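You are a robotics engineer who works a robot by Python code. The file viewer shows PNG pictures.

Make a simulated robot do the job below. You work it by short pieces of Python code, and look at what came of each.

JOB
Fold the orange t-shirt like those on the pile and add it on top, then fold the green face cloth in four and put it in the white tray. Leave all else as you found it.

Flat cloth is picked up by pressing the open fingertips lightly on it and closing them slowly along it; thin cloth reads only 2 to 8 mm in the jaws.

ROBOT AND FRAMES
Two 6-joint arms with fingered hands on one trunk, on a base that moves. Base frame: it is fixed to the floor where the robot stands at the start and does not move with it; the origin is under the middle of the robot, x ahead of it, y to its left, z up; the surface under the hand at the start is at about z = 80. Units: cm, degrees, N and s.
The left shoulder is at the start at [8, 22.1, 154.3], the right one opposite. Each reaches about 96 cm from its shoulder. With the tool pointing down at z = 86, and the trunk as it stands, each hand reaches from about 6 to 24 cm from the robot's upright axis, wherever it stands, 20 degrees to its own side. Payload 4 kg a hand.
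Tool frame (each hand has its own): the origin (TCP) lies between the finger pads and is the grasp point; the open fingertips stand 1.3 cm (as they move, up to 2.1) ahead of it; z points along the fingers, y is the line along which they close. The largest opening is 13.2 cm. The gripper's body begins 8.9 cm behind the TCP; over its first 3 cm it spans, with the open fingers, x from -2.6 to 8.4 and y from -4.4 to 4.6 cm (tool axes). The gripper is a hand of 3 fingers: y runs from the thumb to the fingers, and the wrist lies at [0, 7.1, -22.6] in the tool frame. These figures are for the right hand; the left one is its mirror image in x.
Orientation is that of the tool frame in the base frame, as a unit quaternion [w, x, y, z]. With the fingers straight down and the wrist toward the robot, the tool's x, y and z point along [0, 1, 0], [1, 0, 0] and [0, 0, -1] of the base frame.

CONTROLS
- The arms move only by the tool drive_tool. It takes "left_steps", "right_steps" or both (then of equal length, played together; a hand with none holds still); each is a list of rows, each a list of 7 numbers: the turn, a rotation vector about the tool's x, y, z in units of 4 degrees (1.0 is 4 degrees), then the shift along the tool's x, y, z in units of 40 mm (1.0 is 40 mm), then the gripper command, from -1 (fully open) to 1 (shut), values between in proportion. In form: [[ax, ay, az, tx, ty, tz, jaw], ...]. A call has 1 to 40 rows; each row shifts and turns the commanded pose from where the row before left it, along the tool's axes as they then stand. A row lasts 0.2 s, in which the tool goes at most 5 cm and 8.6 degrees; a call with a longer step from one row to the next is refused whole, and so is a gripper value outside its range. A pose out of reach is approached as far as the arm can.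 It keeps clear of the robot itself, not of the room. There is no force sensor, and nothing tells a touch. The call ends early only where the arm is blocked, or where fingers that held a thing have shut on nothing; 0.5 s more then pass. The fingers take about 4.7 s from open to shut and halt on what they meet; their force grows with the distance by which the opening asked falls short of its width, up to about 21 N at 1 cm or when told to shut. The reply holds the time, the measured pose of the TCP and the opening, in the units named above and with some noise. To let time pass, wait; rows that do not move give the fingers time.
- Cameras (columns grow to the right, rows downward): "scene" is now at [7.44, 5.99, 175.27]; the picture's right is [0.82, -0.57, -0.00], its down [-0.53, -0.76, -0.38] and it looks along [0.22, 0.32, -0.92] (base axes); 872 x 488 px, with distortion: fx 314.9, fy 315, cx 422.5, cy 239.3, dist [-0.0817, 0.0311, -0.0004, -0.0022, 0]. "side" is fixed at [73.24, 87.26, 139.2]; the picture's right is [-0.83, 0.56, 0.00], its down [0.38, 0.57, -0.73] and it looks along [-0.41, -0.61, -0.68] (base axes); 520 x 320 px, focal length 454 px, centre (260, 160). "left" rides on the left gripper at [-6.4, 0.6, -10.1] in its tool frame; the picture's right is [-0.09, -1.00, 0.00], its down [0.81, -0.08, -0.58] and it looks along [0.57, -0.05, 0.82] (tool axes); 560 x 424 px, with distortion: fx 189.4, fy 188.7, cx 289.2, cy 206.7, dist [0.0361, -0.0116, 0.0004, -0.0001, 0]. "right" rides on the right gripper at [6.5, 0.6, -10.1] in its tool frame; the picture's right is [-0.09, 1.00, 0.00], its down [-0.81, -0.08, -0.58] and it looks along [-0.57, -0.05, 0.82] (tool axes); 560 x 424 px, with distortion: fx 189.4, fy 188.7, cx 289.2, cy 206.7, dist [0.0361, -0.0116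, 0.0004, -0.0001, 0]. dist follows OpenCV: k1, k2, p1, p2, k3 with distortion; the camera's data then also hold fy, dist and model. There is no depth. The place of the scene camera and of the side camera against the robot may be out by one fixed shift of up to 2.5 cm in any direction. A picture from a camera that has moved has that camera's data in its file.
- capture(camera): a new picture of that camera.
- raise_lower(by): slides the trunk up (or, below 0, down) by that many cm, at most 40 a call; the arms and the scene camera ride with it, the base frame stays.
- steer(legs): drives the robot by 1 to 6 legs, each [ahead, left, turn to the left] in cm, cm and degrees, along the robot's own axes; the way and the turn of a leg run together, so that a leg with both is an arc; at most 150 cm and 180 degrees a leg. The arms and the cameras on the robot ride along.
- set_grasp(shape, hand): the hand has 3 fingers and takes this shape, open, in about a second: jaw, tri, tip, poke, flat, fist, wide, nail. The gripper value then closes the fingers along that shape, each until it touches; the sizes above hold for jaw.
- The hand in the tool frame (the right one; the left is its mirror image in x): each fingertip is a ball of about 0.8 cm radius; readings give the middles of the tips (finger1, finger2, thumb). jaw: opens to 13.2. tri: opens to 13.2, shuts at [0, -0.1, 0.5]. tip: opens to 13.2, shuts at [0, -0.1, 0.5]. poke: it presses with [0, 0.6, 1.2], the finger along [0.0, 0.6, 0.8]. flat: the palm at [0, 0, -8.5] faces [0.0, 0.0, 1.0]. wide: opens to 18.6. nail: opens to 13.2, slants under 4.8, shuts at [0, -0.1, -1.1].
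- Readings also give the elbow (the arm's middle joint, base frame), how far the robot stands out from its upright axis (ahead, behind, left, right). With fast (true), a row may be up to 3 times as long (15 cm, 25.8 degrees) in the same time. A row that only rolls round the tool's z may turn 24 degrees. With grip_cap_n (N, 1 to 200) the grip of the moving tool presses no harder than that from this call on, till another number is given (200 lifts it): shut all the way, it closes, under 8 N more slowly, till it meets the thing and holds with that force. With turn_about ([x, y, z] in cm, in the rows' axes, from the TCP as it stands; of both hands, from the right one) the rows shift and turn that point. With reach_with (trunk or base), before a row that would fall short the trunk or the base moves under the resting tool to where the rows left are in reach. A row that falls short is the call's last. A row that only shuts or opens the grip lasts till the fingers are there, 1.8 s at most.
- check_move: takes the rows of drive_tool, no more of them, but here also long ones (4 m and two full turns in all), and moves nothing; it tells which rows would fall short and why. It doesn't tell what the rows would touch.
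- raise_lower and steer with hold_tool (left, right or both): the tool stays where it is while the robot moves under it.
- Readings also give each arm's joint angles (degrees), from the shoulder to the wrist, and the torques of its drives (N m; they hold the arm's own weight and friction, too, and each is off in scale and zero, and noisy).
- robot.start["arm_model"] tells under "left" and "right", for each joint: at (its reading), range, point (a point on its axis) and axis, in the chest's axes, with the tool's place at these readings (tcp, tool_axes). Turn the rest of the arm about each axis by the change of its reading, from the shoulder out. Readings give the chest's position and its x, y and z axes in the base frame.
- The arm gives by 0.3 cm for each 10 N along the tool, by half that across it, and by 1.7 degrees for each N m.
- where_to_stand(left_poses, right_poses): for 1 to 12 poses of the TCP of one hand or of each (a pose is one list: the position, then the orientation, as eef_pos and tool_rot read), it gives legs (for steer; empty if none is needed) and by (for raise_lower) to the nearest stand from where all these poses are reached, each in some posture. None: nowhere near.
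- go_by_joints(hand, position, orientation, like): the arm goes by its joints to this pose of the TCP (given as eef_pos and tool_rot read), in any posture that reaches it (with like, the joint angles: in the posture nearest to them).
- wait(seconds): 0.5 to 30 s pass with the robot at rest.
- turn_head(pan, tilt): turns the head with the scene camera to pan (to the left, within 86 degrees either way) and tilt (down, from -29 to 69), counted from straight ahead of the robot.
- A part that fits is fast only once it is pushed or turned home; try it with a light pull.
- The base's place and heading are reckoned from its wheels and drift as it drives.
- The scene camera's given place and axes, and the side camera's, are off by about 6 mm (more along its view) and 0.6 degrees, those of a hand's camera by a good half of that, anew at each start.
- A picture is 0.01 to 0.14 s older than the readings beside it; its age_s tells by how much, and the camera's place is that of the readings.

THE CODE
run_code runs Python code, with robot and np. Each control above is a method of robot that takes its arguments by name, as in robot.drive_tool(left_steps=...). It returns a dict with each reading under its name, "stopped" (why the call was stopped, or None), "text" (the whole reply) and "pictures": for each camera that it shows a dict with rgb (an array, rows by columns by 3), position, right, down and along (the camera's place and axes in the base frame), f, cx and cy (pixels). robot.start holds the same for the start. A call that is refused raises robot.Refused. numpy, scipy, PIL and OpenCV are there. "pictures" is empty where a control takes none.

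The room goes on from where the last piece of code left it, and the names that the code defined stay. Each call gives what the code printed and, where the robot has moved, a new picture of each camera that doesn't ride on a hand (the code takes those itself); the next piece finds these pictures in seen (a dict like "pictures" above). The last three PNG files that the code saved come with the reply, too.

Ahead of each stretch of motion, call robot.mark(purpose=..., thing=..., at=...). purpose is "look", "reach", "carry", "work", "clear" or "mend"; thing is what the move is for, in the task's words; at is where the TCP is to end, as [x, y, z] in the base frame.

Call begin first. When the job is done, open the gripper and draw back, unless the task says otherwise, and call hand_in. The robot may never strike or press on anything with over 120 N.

Request:
begin()

```text
The code runs in /workdir/runs/start0.
t: 0.0
left_eef_pos: [43.23, 50.95, 89.96]
left_tool_rot: [0.0, 0.707, 0.707, 0.0]
left_width: 13.18
left_shape: jaw
left_fingertips: [[-1.24, 7.4, 0.51], [1.13, 7.38, 0.48], [-0.04, -7.58, 0.34]]
left_joint angles: [34.4, 21.7, 0.0, 61.0, -23.6, -115.3, -38.2]
left_joint torques: [0.96, 14.79, 0.79, 5.41, -0.27, -0.48, -0.06]
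left_elbow: [22.4, 31.9, 120.9]
right_eef_pos: [54.01, 3.54, 93.96]
right_tool_rot: [0.002, 0.707, 0.707, -0.001]
right_width: 13.18
right_shape: jaw
right_fingertips: [[1.22, 7.35, 0.47], [-1.21, 7.39, 0.52], [-0.03, -7.45, 0.38]]
right_joint angles: [-25.9, 37.1, 0.0, 42.5, 17.9, -115.3, 28.4]
right_joint torques: [1.03, 21.56, -0.42, 5.44, 0.13, -0.86, 0.08]
right_elbow: [31.1, -10.9, 126.6]
trunk travel left (down, up): [-79.5, 4.5]
robot x, y, heading: [-0.31, 0.02, -0.0]
stands out: [68.0, 29.0, 56.0, 31.0]
chest position: [0.43, 0.22, 154.27]
chest axes: [[1.0, 0.0, -0.0028], [0.0, 1.0, -0.0015], [0.0028, 0.0015, 1.0]]
head pan, tilt: [55.4, 67.4]
at 0 s; pictures: scene, side
```

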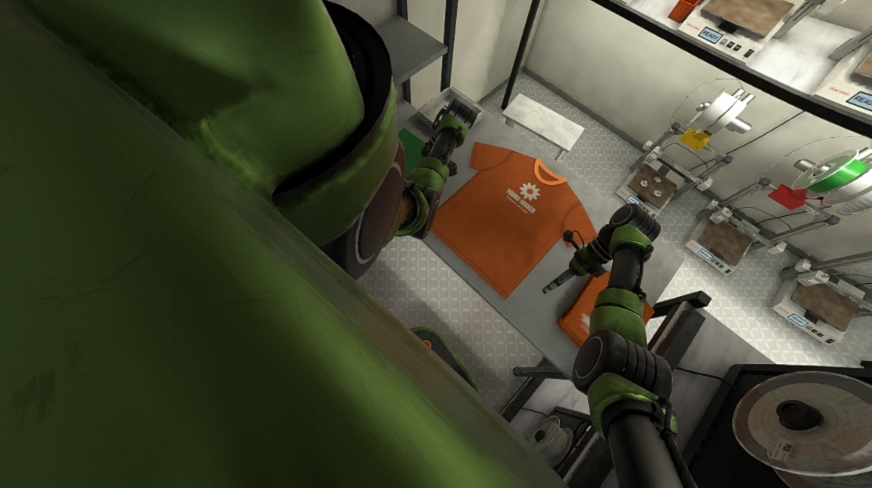

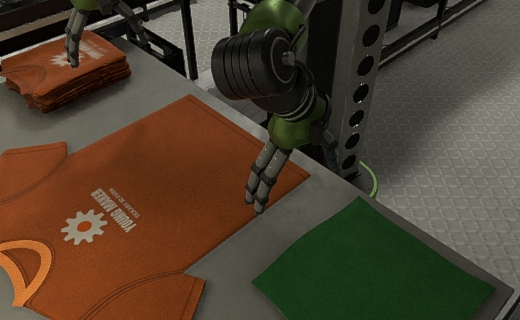

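```python
import cv2, json
from PIL import Image
print(robot.start.keys())
print(robot.start['text'][:200])
P={}
for c in ['scene','side','left','right']:
    r=robot.capture(camera=c)
    P[c]=r['pictures'][c]
    print(c,{k:v for k,v in P[c].items() if k!='rgb'})
def save(img,name,s=1):
    im=Image.fromarray(np.asarray(img).astype(np.uint8))
    if s!=1: im=im.resize((int(im.width*s),int(im.height*s)),Image.LANCZOS)
    im.save(name)
save(P['left']['rgb'],'l.png',2);save(P['right']['rgb'],'r.png',2)
save(P['scene']['rgb'][60:400,340:720],'s.png',3)
print(robot.start['arm_model'])
```

```text
dict_keys(['stopped', 'text', 't', 'left_eef_pos', 'left_tool_rot', 'left_width', 'left_shape', 'left_fingertips', 'left_joint angles', 'left_joint torques', 'left_elbow', 'right_eef_pos', 'right_tool_rot', 'right_width', 'right_shape', 'right_fingertips', 'right_joint angles', 'right_joint torques', 'right_elbow', 'trunk travel left (down, up)', 'robot x, y, heading', 'stands out', 'chest position', 'chest axes', 'head pan, tilt', 'pictures', 'arm_model'])
t: 0.0
left_eef_pos: [43.23, 50.95, 89.96]
left_tool_rot: [0.0, 0.707, 0.707, 0.0]
left_width: 13.18
left_shape: jaw
left_fingertips: [[-1.24, 7.4, 0.51], [1.13, 7.38, 0.48], [-0.04, -7.58, 0.34]]
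lef
scene {'position': array([  7.44,   5.99, 175.27]), 'right': array([ 0.823 , -0.568 , -0.0015]), 'down': array([-0.5253, -0.7602, -0.3823]), 'along': array([ 0.216 ,  0.3154, -0.924 ]), 'f': 314.9, 'cx': 422.5, 'cy': 239.3, 'fy': 315.0, 'dist': array([-0.0817,  0.0311, -0.0004, -0.0022,  0.    ]), 'model': 'radial', 'age_s': 0.117}
side {'position': array([ 73.24,  87.26, 139.2 ]), 'right': array([-0.8315,  0.5555,  0.    ]), 'down': array([ 0.3795,  0.568 , -0.7303]), 'along': array([-0.4057, -0.6073, -0.6831]), 'f': 454.2, 'cx': 260.0, 'cy': 160.0, 'age_s': 0.11}
left {'position': array([ 43.8 ,  44.58, 100.  ]), 'right': array([-9.957e-01, -9.240e-02, -2.000e-04]), 'down': array([-0.0756,  0.8135,  0.5766]), 'along': array([-0.0532,  0.5742, -0.817 ]), 'f': 189.4, 'cx': 289.2, 'cy': 206.7, 'fy': 188.7, 'dist': array([ 0.0361, -0.0116,  0.0004, -0.0001,  0.    ]), 'model': 'radial', 'age_s': 0.115}
right {'position': array([ 54.57,   9.93, 104.01]), 'right': array([ 0.9955, -0.0943,  0.0018]), 'down': array([-0.078 , -0.8131,  0.5769]), 'along': array([-0.053 , -0.5744, -0.8168]), 'f': 189.4, 'cx': 289.2, 'cy': 206.7, 'fy': 188.7, 'dist': array([ 0.0361, -0.0116,  0.0004, -0.0001,  0.    ]), 'model': 'radial', 'age_s': 0.116}
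{'left': {'at': [34.36, 21.74, 0.0, 60.96, -23.62, -115.26, -38.19], 'range': [[-107.0, 107.0], [-66.0, 124.0], [0.0, 0.0], [2.0, 147.0], [-164.0, 164.0], [-115.0, 115.0], [-172.0, 172.0]], 'point': [[7.54, 21.84, 10.43], [7.57, 21.86, 0.07], [11.04, 24.23, -10.37], [22.04, 31.74, -33.3], [30.62, 37.6, -38.43], [49.67, 50.62, -41.31], [45.2, 50.64, -46.69]], 'axis': [[-0.0028, -0.0015, 1.0], [0.5644, -0.8255, 0.0004], [0.0, 0.0, 0.0], [0.5644, -0.8255, 0.0004], [-0.8192, -0.56, 0.1239], [0.4762, -0.7845, -0.3972], [0.6386, -0.002, 0.7695]], 'slides': [False, False, False, False, False, False, False], 'tcp': [42.72, 50.69, -63.91], 'tool_axes': [[-0.0006, 1.0, 0.0031], [1.0, 0.0006, 0.0055], [0.0055, 0.0031, -1.0]]}, 'right': {'at': [-25.85, 37.07, 0.0, 42.5, 17.87, -115.31, 28.39], 'range': [[-107.0, 107.0], [-66.0, 124.0], [0.0, 0.0], [2.0, 147.0], [-164.0, 164.0], [-115.0, 115.0], [-172.0, 172.0]], 'point': [[7.54, -22.32, 10.36], [7.57, -22.31, 0.0], [13.69, -19.34, -8.95], [30.71, -11.09, -27.55], [39.79, -6.69, -33.23], [60.39, 3.29, -37.37], [55.93, 3.29, -42.76]], 'axis': [[0.0028, 0.0015, -1.0], [0.4361, -0.8999, -0.0001], [0.0, 0.0, 0.0], [0.4361, -0.8999, -0.0001], [0.8855, 0.4291, -0.1779], [0.3659, -0.8803, -0.3021], [-0.6374, -0.0005, -0.7705]], 'slides': [False, False, False, False, False, False, False], 'tcp': [53.48, 3.27, -59.98], 'tool_axes': [[0.0006, 1.0, -0.0011], [1.0, -0.0006, 0.007], [0.007, -0.0011, -1.0]]}}
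at 0 s; pictures: l.png, r.png, s.png
```

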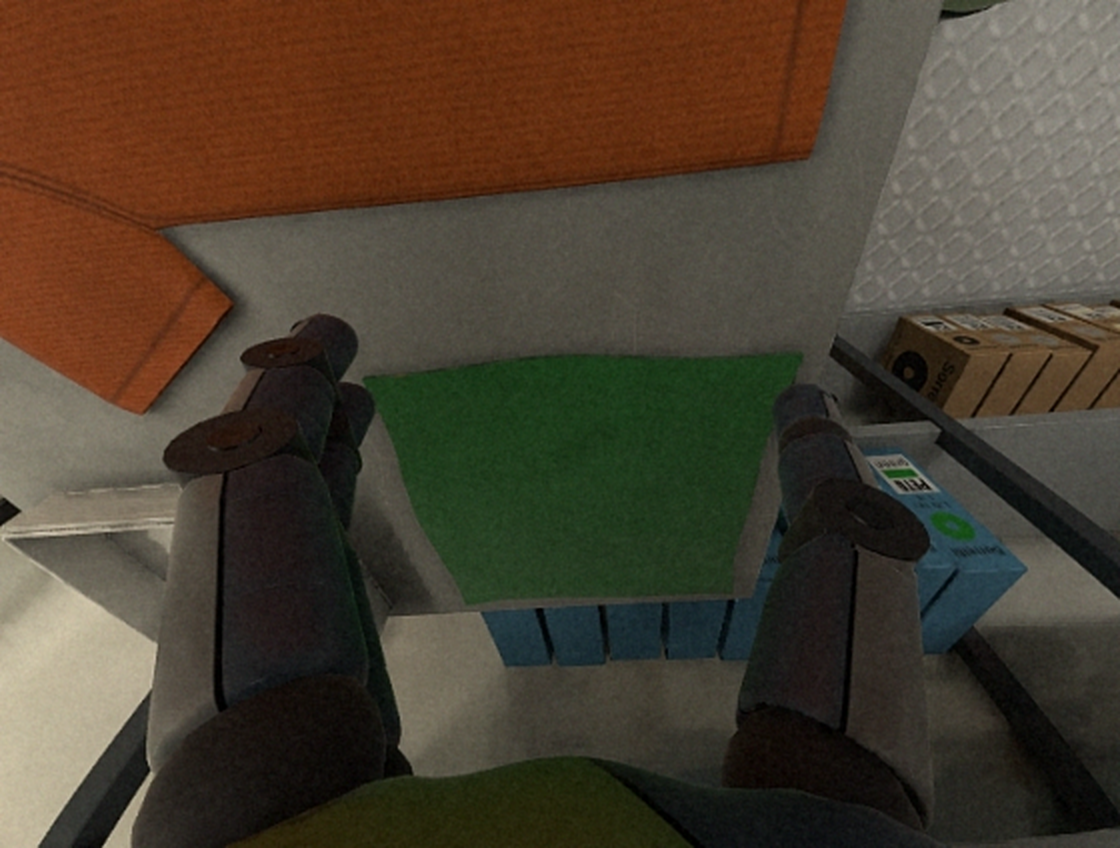

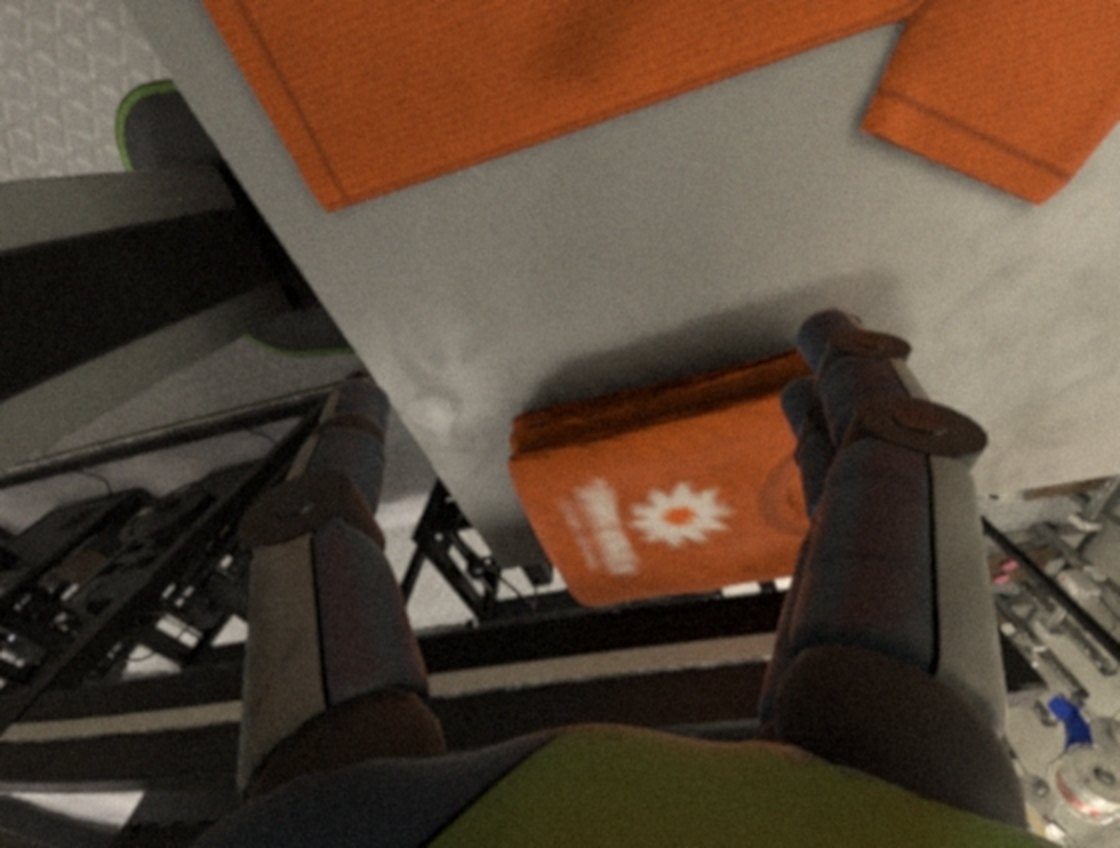

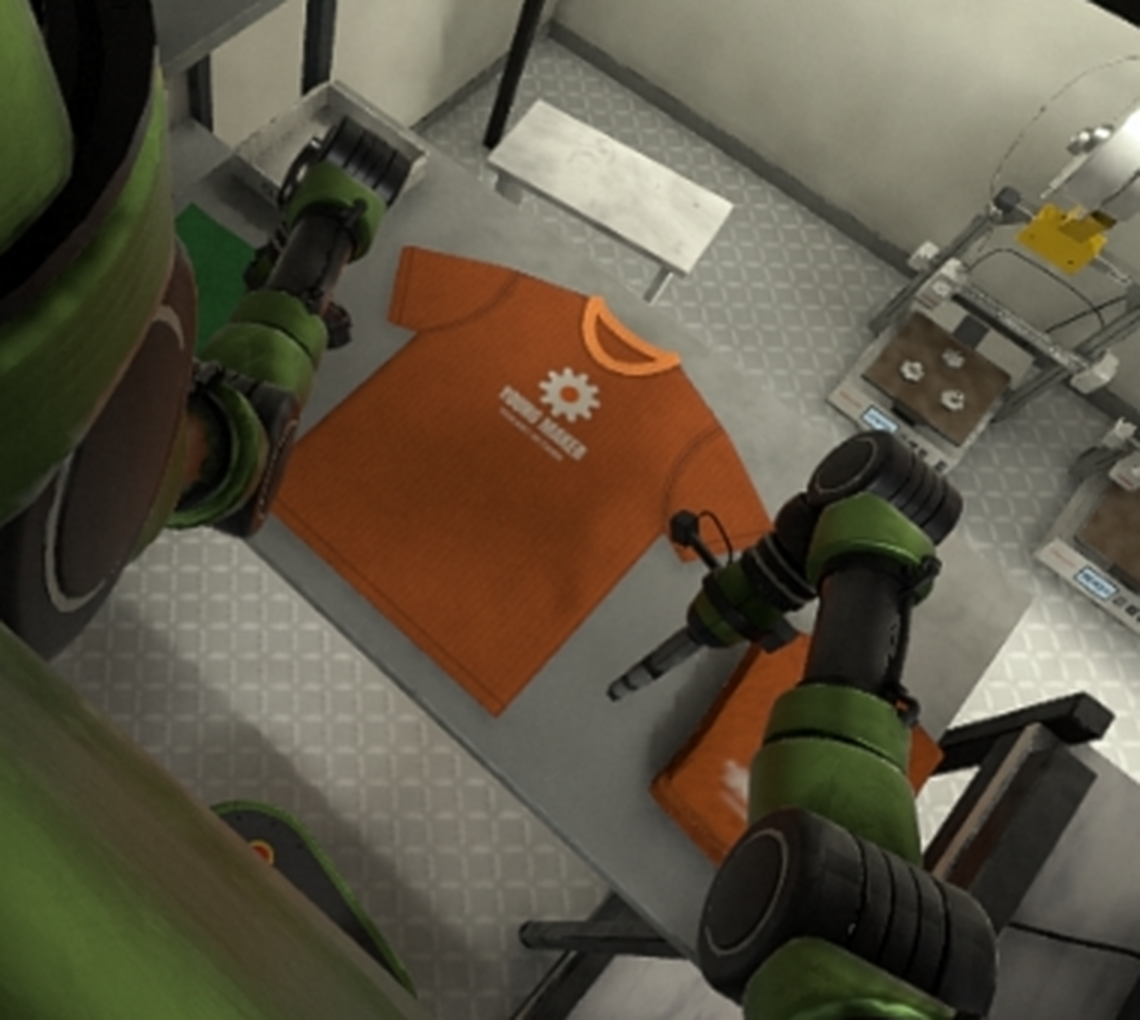

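```python
def proj(p,X):
    X=np.asarray(X,float); d=X-p['position']
    z=d@p['along']; x=(d@p['right'])/z; y=(d@p['down'])/z
    if 'dist' in p:
        k1,k2,p1,p2,k3=p['dist']; r2=x*x+y*y
        rad=1+k1*r2+k2*r2**2+k3*r2**3
        xd=x*rad+2*p1*x*y+p2*(r2+2*x*x); yd=y*rad+p1*(r2+2*y*y)+2*p2*x*y
        bad=r2>4.5
        x,y=np.where(bad,1e3,xd),np.where(bad,1e3,yd)
    u=p['f']*x+p['cx']; v=p.get('fy',p['f'])*y+p['cy']
    u=np.where(z>0,u,-1e3)
    return np.stack([u,v],-1)
def ray(p,uv):
    K=np.array([[p['f'],0,p['cx']],[0,p.get('fy',p['f']),p['cy']],[0,0,1.]])
    n=cv2.undistortPointsIter(np.array(uv,float).reshape(-1,1,2),K,np.array(p.get('dist',np.zeros(5))),None,None,(3,50,1e-9)).reshape(-1,2)
    d=n[:,:1]*p['right']+n[:,1:]*p['down']+p['along']
    return d/np.linalg.norm(d,axis=1,keepdims=True)
def onz(p,uv,z=80):
    d=ray(p,uv); t=(z-p['position'][2])/d[:,2]
    return p['position']+d*t[:,None]
def tri(obs):
    A=np.zeros((3,3));b=np.zeros(3)
    for p,uv in obs:
        d=ray(p,uv)[0];M=np.eye(3)-np.outer(d,d);A+=M;b+=M@p['position']
    X=np.linalg.solve(A,b)
    return X,[float(np.linalg.norm(np.cross(X-p['position'],ray(p,uv)[0]))) for p,uv in obs]
def ortho(p,z=80,xr=(20,100),yr=(-40,100),s=8,grid=10,name=None,gain=1):
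    xs=xr[1]-(np.arange(int((xr[1]-xr[0])*s))+.5)/s; ys=yr[1]-(np.arange(int((yr[1]-yr[0])*s))+.5)/s
    Xg,Yg=np.meshgrid(xs,ys,indexing='ij')
    uv=proj(p,np.stack([Xg,Yg,np.full_like(Xg,z)],-1)).astype(np.float32)
    im=cv2.remap(np.ascontiguousarray(p['rgb']),uv[...,0],uv[...,1],cv2.INTER_CUBIC)
    im=np.clip(im.astype(float)*gain,0,255).astype(np.uint8)
    if grid:
        ov=im.copy()
        for x in range(int(np.ceil(xr[0]/grid)*grid),int(xr[1])+1,grid):
            r=int((xr[1]-x)*s);cv2.line(ov,(0,r),(im.shape[1],r),(0,255,255),1);cv2.putText(im,str(x),(2,r-2),0,.45,(255,255,0),1);cv2.putText(ov,str(x),(2,r-2),0,.45,(255,255,0),1)
        for y in range(int(np.ceil(yr[0]/grid)*grid),int(yr[1])+1,grid):
            c=int((yr[1]-y)*s);cv2.line(ov,(c,0),(c,im.shape[0]),(0,255,255),1);cv2.putText(im,str(y),(c+2,12),0,.45,(255,255,0),1);cv2.putText(ov,str(y),(c+2,12),0,.45,(255,255,0),1)
        im=cv2.addWeighted(im,.7,ov,.3,0)
    if name: save(im,name)
    return im
P0=P
ortho(P['scene'],name='o1.png',gain=1.3);
a=ortho(P['side'],gain=1.5,name='o2.png');
a=ortho(P['left'],gain=1.5,yr=(30,100));b=ortho(P['right'],gain=1.2,yr=(-40,30));save(np.hstack([a,b]),'o3.png')
# triangulate corners
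print('hem R',tri([(P['right'],[333/2,211/2]),(P['side'],[190,95]),(P['scene'],[340+497/3,60+717/3])]))
print('hem L',tri([(P['left'],[808/2,158/2]),(P['side'],[310,175])]))
print('green near R',tri([(P['left'],[802/2,353/2]),(P['side'],[359,196])]))
print('green far R',tri([(P['left'],[364/2,378/2]),(P['side'],[251,281])]))
print('sleeve L',tri([(P['left'],[233/2,305/2]),(P['side'],[206,279]),(P['scene'],[340+388/3,60+320/3])]))
print('sleeve R',tri([(P['right'],[863/2,128/2]),(P['side'],[66,142]),(P['scene'],[340+683/3,60+561/3])]))
```

```text
hem R (array([39.69258068,  7.85372753, 79.45803328]), [0.6823712634059762, 0.6283341635223251, 0.12738253816526146])
hem L (array([34.25094206, 44.35843981, 81.61966678]), [0.4060911844928421, 0.4060911844928436])
green near R (array([30.26819394, 52.85340911, 81.16123762]), [0.5165817009054052, 0.5165817009054032])
green far R (array([54.47641184, 56.40740768, 81.5033143 ]), [0.2334517712720282, 0.2334517712720354])
sleeve L (array([59.6127872 , 52.32309144, 81.27561716]), [0.5165696154205469, 0.20901382873062263, 0.540353043126481])
sleeve R (array([67.65535866,  9.12149415, 80.53335716]), [0.6935481625436148, 0.3880462781990086, 0.37141061653573054])
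at 0 s; pictures: o1.png, o2.png, o3.png
```

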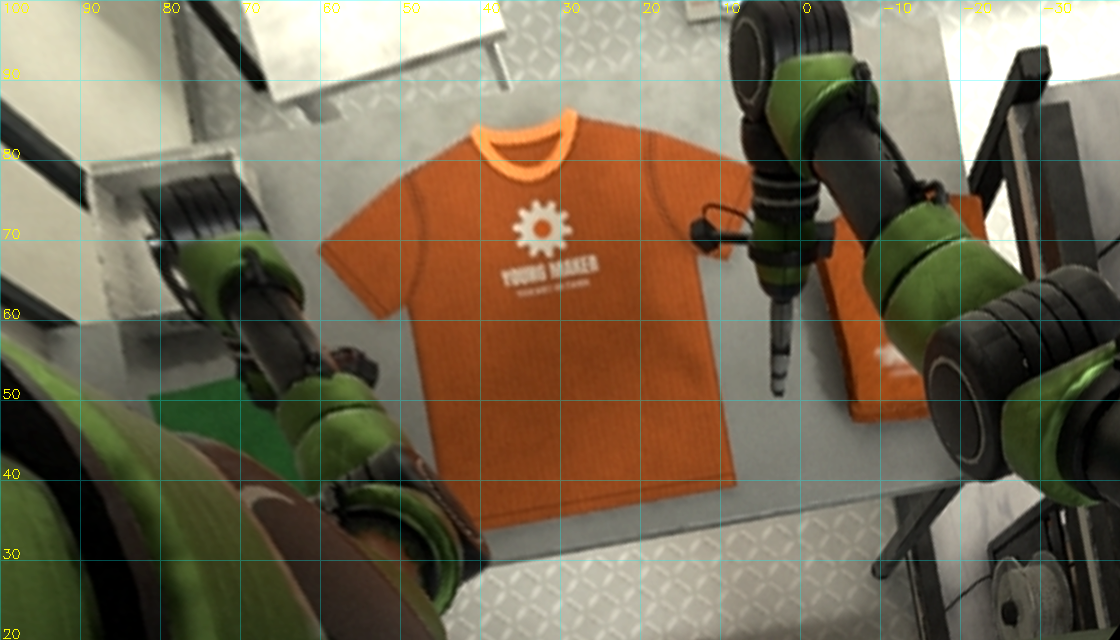

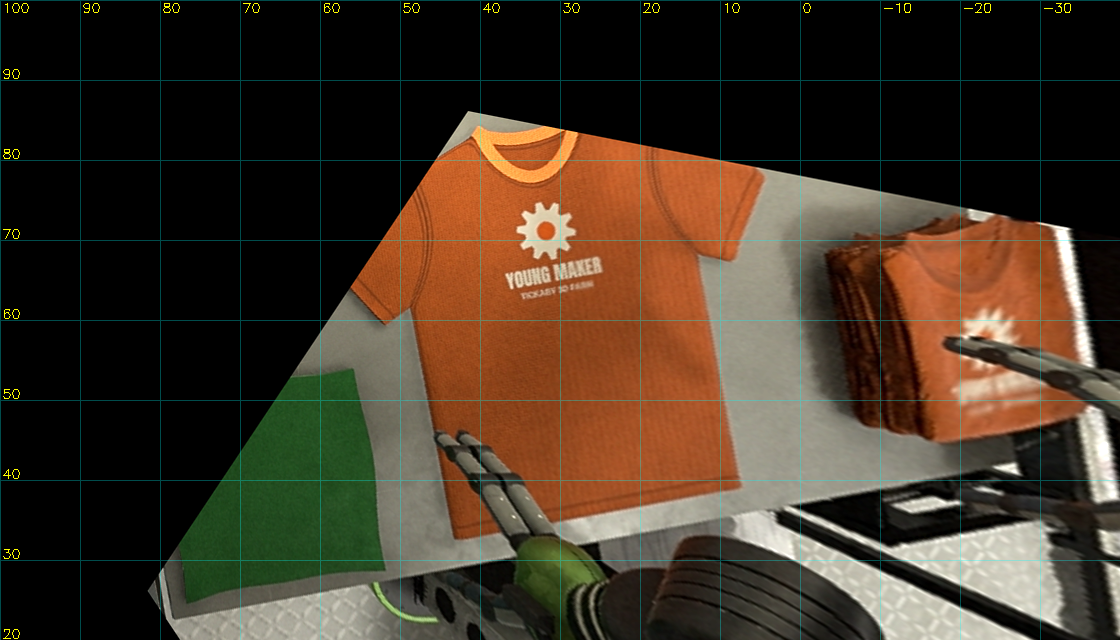

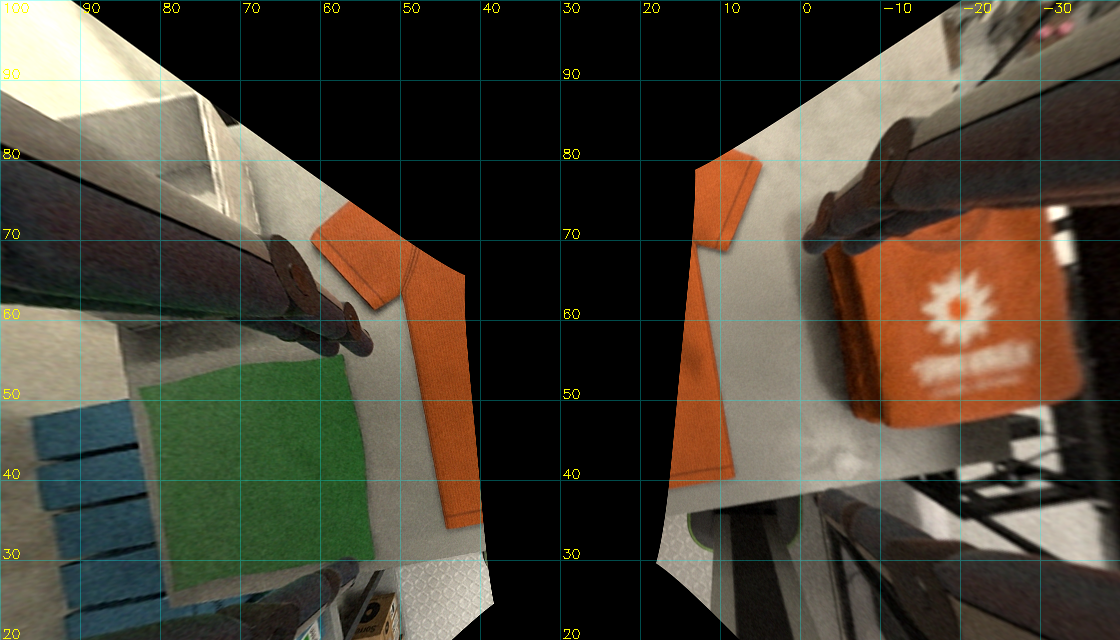

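```python
def avg(cam,n=6):
    ps=[robot.capture(camera=cam)['pictures'][cam] for _ in range(n)]
    p=dict(ps[-1]); p['rgb']=np.mean([q['rgb'].astype(float) for q in ps],0).round().astype(np.uint8); return p
def gam(im,g=0.7): return (255*(im/255.)**g).astype(np.uint8)
P0={c:avg(c) for c in ['scene','side','left','right']}
save(gam(P0['side']['rgb'][10:130,0:160]),'a.png',7)
save(gam(P0['right']['rgb'][150:330,230:450]),'b.png',5)
save(gam(P0['scene']['rgb'][250:370,540:680]),'c.png',7)
```

```text
at 0 s; pictures: a.png, b.png, c.png
```

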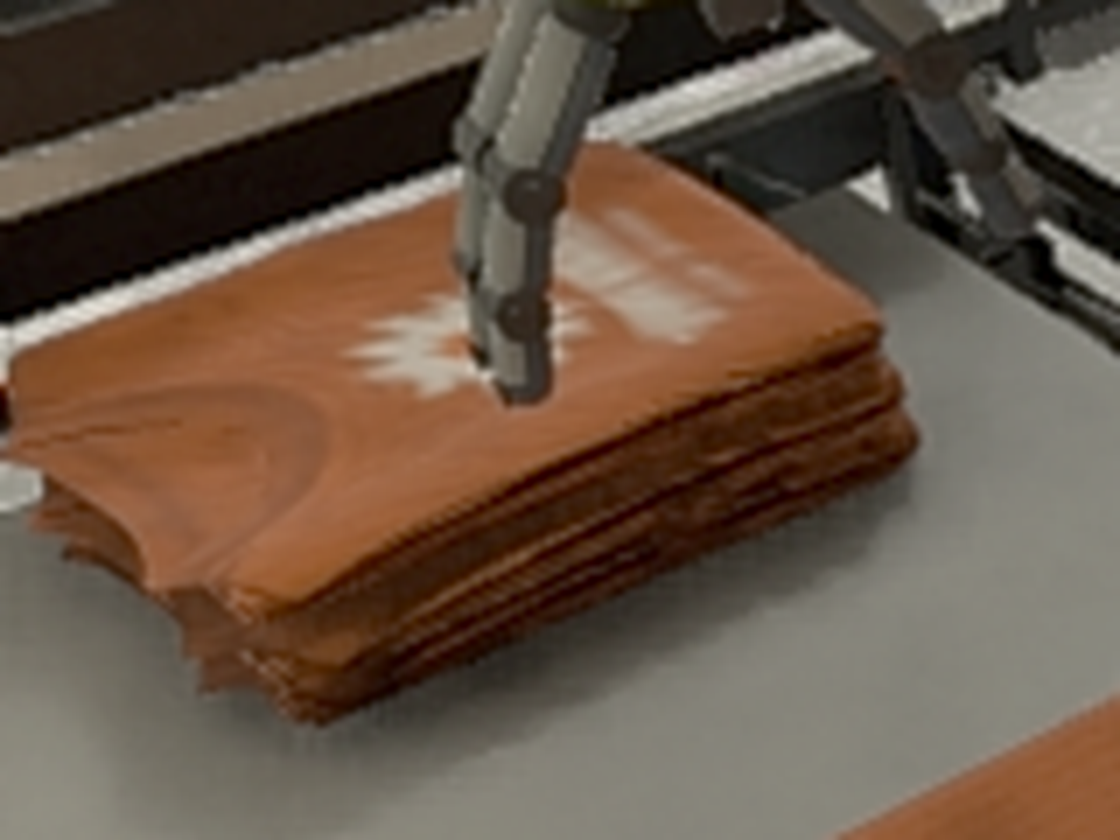

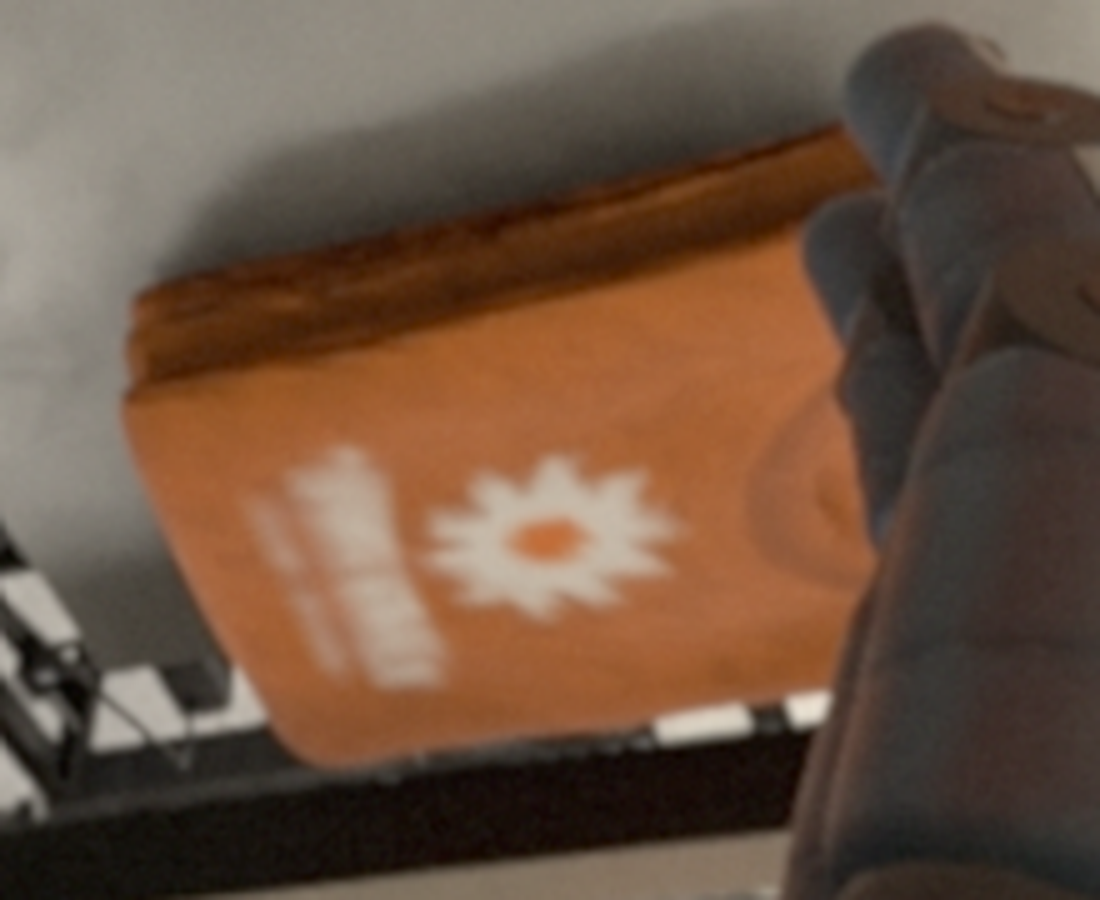

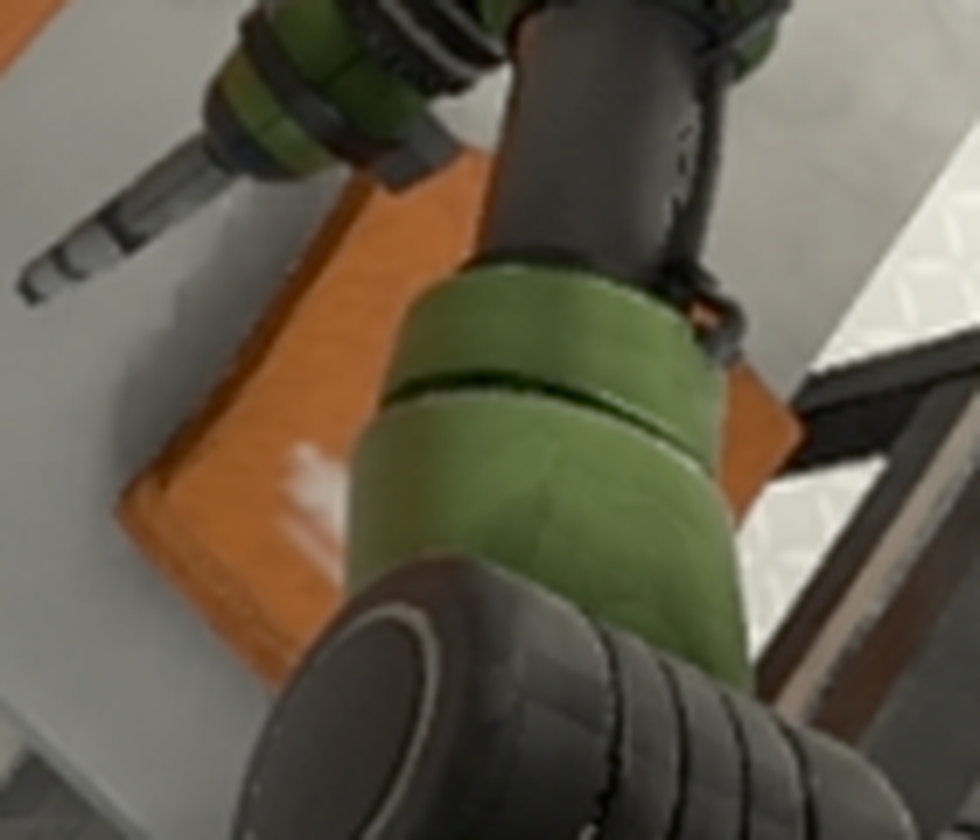

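```python
S=lambda x,y:[x/7-.43,10+y/7-.43]; R_=lambda x,y:[230+x/5-.4,150+y/5-.4]; C=lambda x,y:[540+x/7-.43,250+y/7-.43]
print('gear',tri([(P0['side'],S(465,350)),(P0['right'],R_(548,540))]))
print('near-left top',tri([(P0['side'],S(880,322)),(P0['right'],R_(127,402)),(P0['scene'],C(165,500))]))
print('near-left bot',tri([(P0['side'],S(918,445)),(P0['right'],R_(135,297)),(P0['scene'],C(115,512))]))
print('near-right top',tri([(P0['side'],S(615,143)),(P0['right'],R_(315,765))]))
print('far-right top',tri([(P0['side'],S(12,360)),(P0['scene'],C(803,432))]))
for z in (85,):
    print(onz(P0['side'],[S(265,615),S(12,360),S(615,143),S(880,322)],z))
a=ortho(P0['side'],z=85,xr=(35,80),yr=(-35,10),s=12,grid=5,gain=1.5);b=ortho(P0['right'],z=85,xr=(35,80),yr=(-35,10),s=12,grid=5,gain=1.2);c=ortho(P0['scene'],z=85,xr=(35,80),yr=(-35,10),s=12,grid=5,gain=1.2)
save(np.hstack([a,b,c]),'a.png')
from scipy.spatial.transform import Rotation as Rot
from scipy.optimize import least_squares
AM=robot.start['arm_model']
def fk(h,q):
    m=AM[h]; R=np.eye(3); t=np.zeros(3); pts=[]
    for i in range(7):
        p=np.array(m['point'][i]); pts.append(R@p+t)
        ax=np.array(m['axis'][i],float)
        if np.linalg.norm(ax)<.1: continue
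        Ri=Rot.from_rotvec(ax/np.linalg.norm(ax)*np.radians(q[i]-m['at'][i])).as_matrix()
        t=R@(p-Ri@p)+t; R=R@Ri
    return R@np.array(m['tcp'])+t, R@np.array(m['tool_axes']).T, np.array(pts)
def ik(h,pos,Rt,q0):
    rg=np.array(AM[h]['range']); idx=[0,1,3,4,5,6]
    def full(x):
        q=np.zeros(7);q[idx]=x;return q
    def f(x):
        p,R,_=fk(h,full(x)); return np.r_[p-pos,Rot.from_matrix(R@Rt.T).as_rotvec()*30]
    x0=np.clip(np.array(q0,float)[idx],rg[idx,0]+.01,rg[idx,1]-.01)
    s=least_squares(f,x0,bounds=(rg[idx,0],rg[idx,1]),max_nfev=40)
    return full(s.x),np.linalg.norm(s.fun)
for h in AM: print(fk(h,AM[h]['at']))
```

```text
gear (array([ 59.56710962, -12.18604107,  85.90948847]), [0.1850881341435955, 0.18508813414359976])
near-left top (array([47.72984947, -7.04687478, 84.94261927]), [0.46174041190952314, 0.622154012626095, 0.39140188677729837])
near-left bot (array([47.47983413, -6.72254873, 80.43696142]), [0.3753764631650705, 0.5204935590586505, 0.29143964355055596])
near-right top (array([ 52.42678698, -16.4838955 ,  89.48033827]), [0.39968269715497706, 0.39968269715498994])
far-right top (array([ 71.73170755, -21.00913293,  85.07088181]), [0.027987282163909995, 0.02798728216388928])
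[[ 68.53921203  -1.85873363  85.        ]
 [ 71.70989701 -21.10777046  85.        ]
 [ 50.55803823 -24.88870708  85.        ]
 [ 47.32485215  -7.70317089  85.        ]]
(array([ 42.72,  50.69, -63.91]), array([[-6.0e-04,  1.0e+00,  5.5e-03],
       [ 1.0e+00,  6.0e-04,  3.1e-03],
       [ 3.1e-03,  5.5e-03, -1.0e+00]]), array([[  7.54,  21.84,  10.43],
       [  7.57,  21.86,   0.07],
       [ 11.04,  24.23, -10.37],
       [ 22.04,  31.74, -33.3 ],
       [ 30.62,  37.6 , -38.43],
       [ 49.67,  50.62, -41.31],
       [ 45.2 ,  50.64, -46.69]]))
(array([ 53.48,   3.27, -59.98]), array([[ 6.0e-04,  1.0e+00,  7.0e-03],
       [ 1.0e+00, -6.0e-04, -1.1e-03],
       [-1.1e-03,  7.0e-03, -1.0e+00]]), array([[  7.54, -22.32,  10.36],
       [  7.57, -22.31,   0.  ],
       [ 13.69, -19.34,  -8.95],
       [ 30.71, -11.09, -27.55],
       [ 39.79,  -6.69, -33.23],
       [ 60.39,   3.29, -37.37],
       [ 55.93,   3.29, -42.76]]))
at 0 s; pictures: a.png
```

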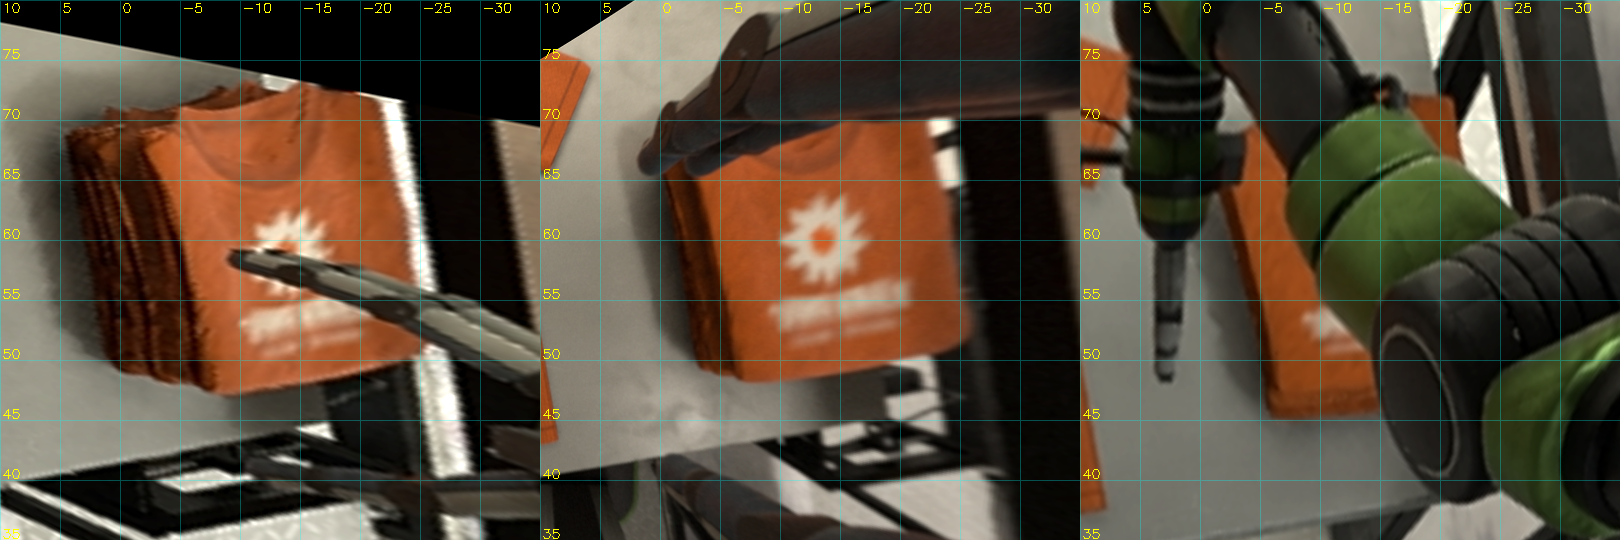

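```python
save(gam(P0['side']['rgb'],.6),'a.png',2.4)
ortho(P0['scene'],z=12,xr=(-30,130),yr=(-80,130),s=5,grid=10,gain=1.6,name='b.png')
save(gam(P0['scene']['rgb'],.6),'c.png',1.7)
print(robot.start['text'])
```

```text
t: 0.0
left_eef_pos: [43.23, 50.95, 89.96]
left_tool_rot: [0.0, 0.707, 0.707, 0.0]
left_width: 13.18
left_shape: jaw
left_fingertips: [[-1.24, 7.4, 0.51], [1.13, 7.38, 0.48], [-0.04, -7.58, 0.34]]
left_joint angles: [34.4, 21.7, 0.0, 61.0, -23.6, -115.3, -38.2]
left_joint torques: [0.96, 14.79, 0.79, 5.41, -0.27, -0.48, -0.06]
left_elbow: [22.4, 31.9, 120.9]
right_eef_pos: [54.01, 3.54, 93.96]
right_tool_rot: [0.002, 0.707, 0.707, -0.001]
right_width: 13.18
right_shape: jaw
right_fingertips: [[1.22, 7.35, 0.47], [-1.21, 7.39, 0.52], [-0.03, -7.45, 0.38]]
right_joint angles: [-25.9, 37.1, 0.0, 42.5, 17.9, -115.3, 28.4]
right_joint torques: [1.03, 21.56, -0.42, 5.44, 0.13, -0.86, 0.08]
right_elbow: [31.1, -10.9, 126.6]
trunk travel left (down, up): [-79.5, 4.5]
robot x, y, heading: [-0.31, 0.02, -0.0]
stands out: [68.0, 29.0, 56.0, 31.0]
chest position: [0.43, 0.22, 154.27]
chest axes: [[1.0, 0.0, -0.0028], [0.0, 1.0, -0.0015], [0.0028, 0.0015, 1.0]]
head pan, tilt: [55.4, 67.4]
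at 0 s; pictures: a.png, b.png, c.png
```

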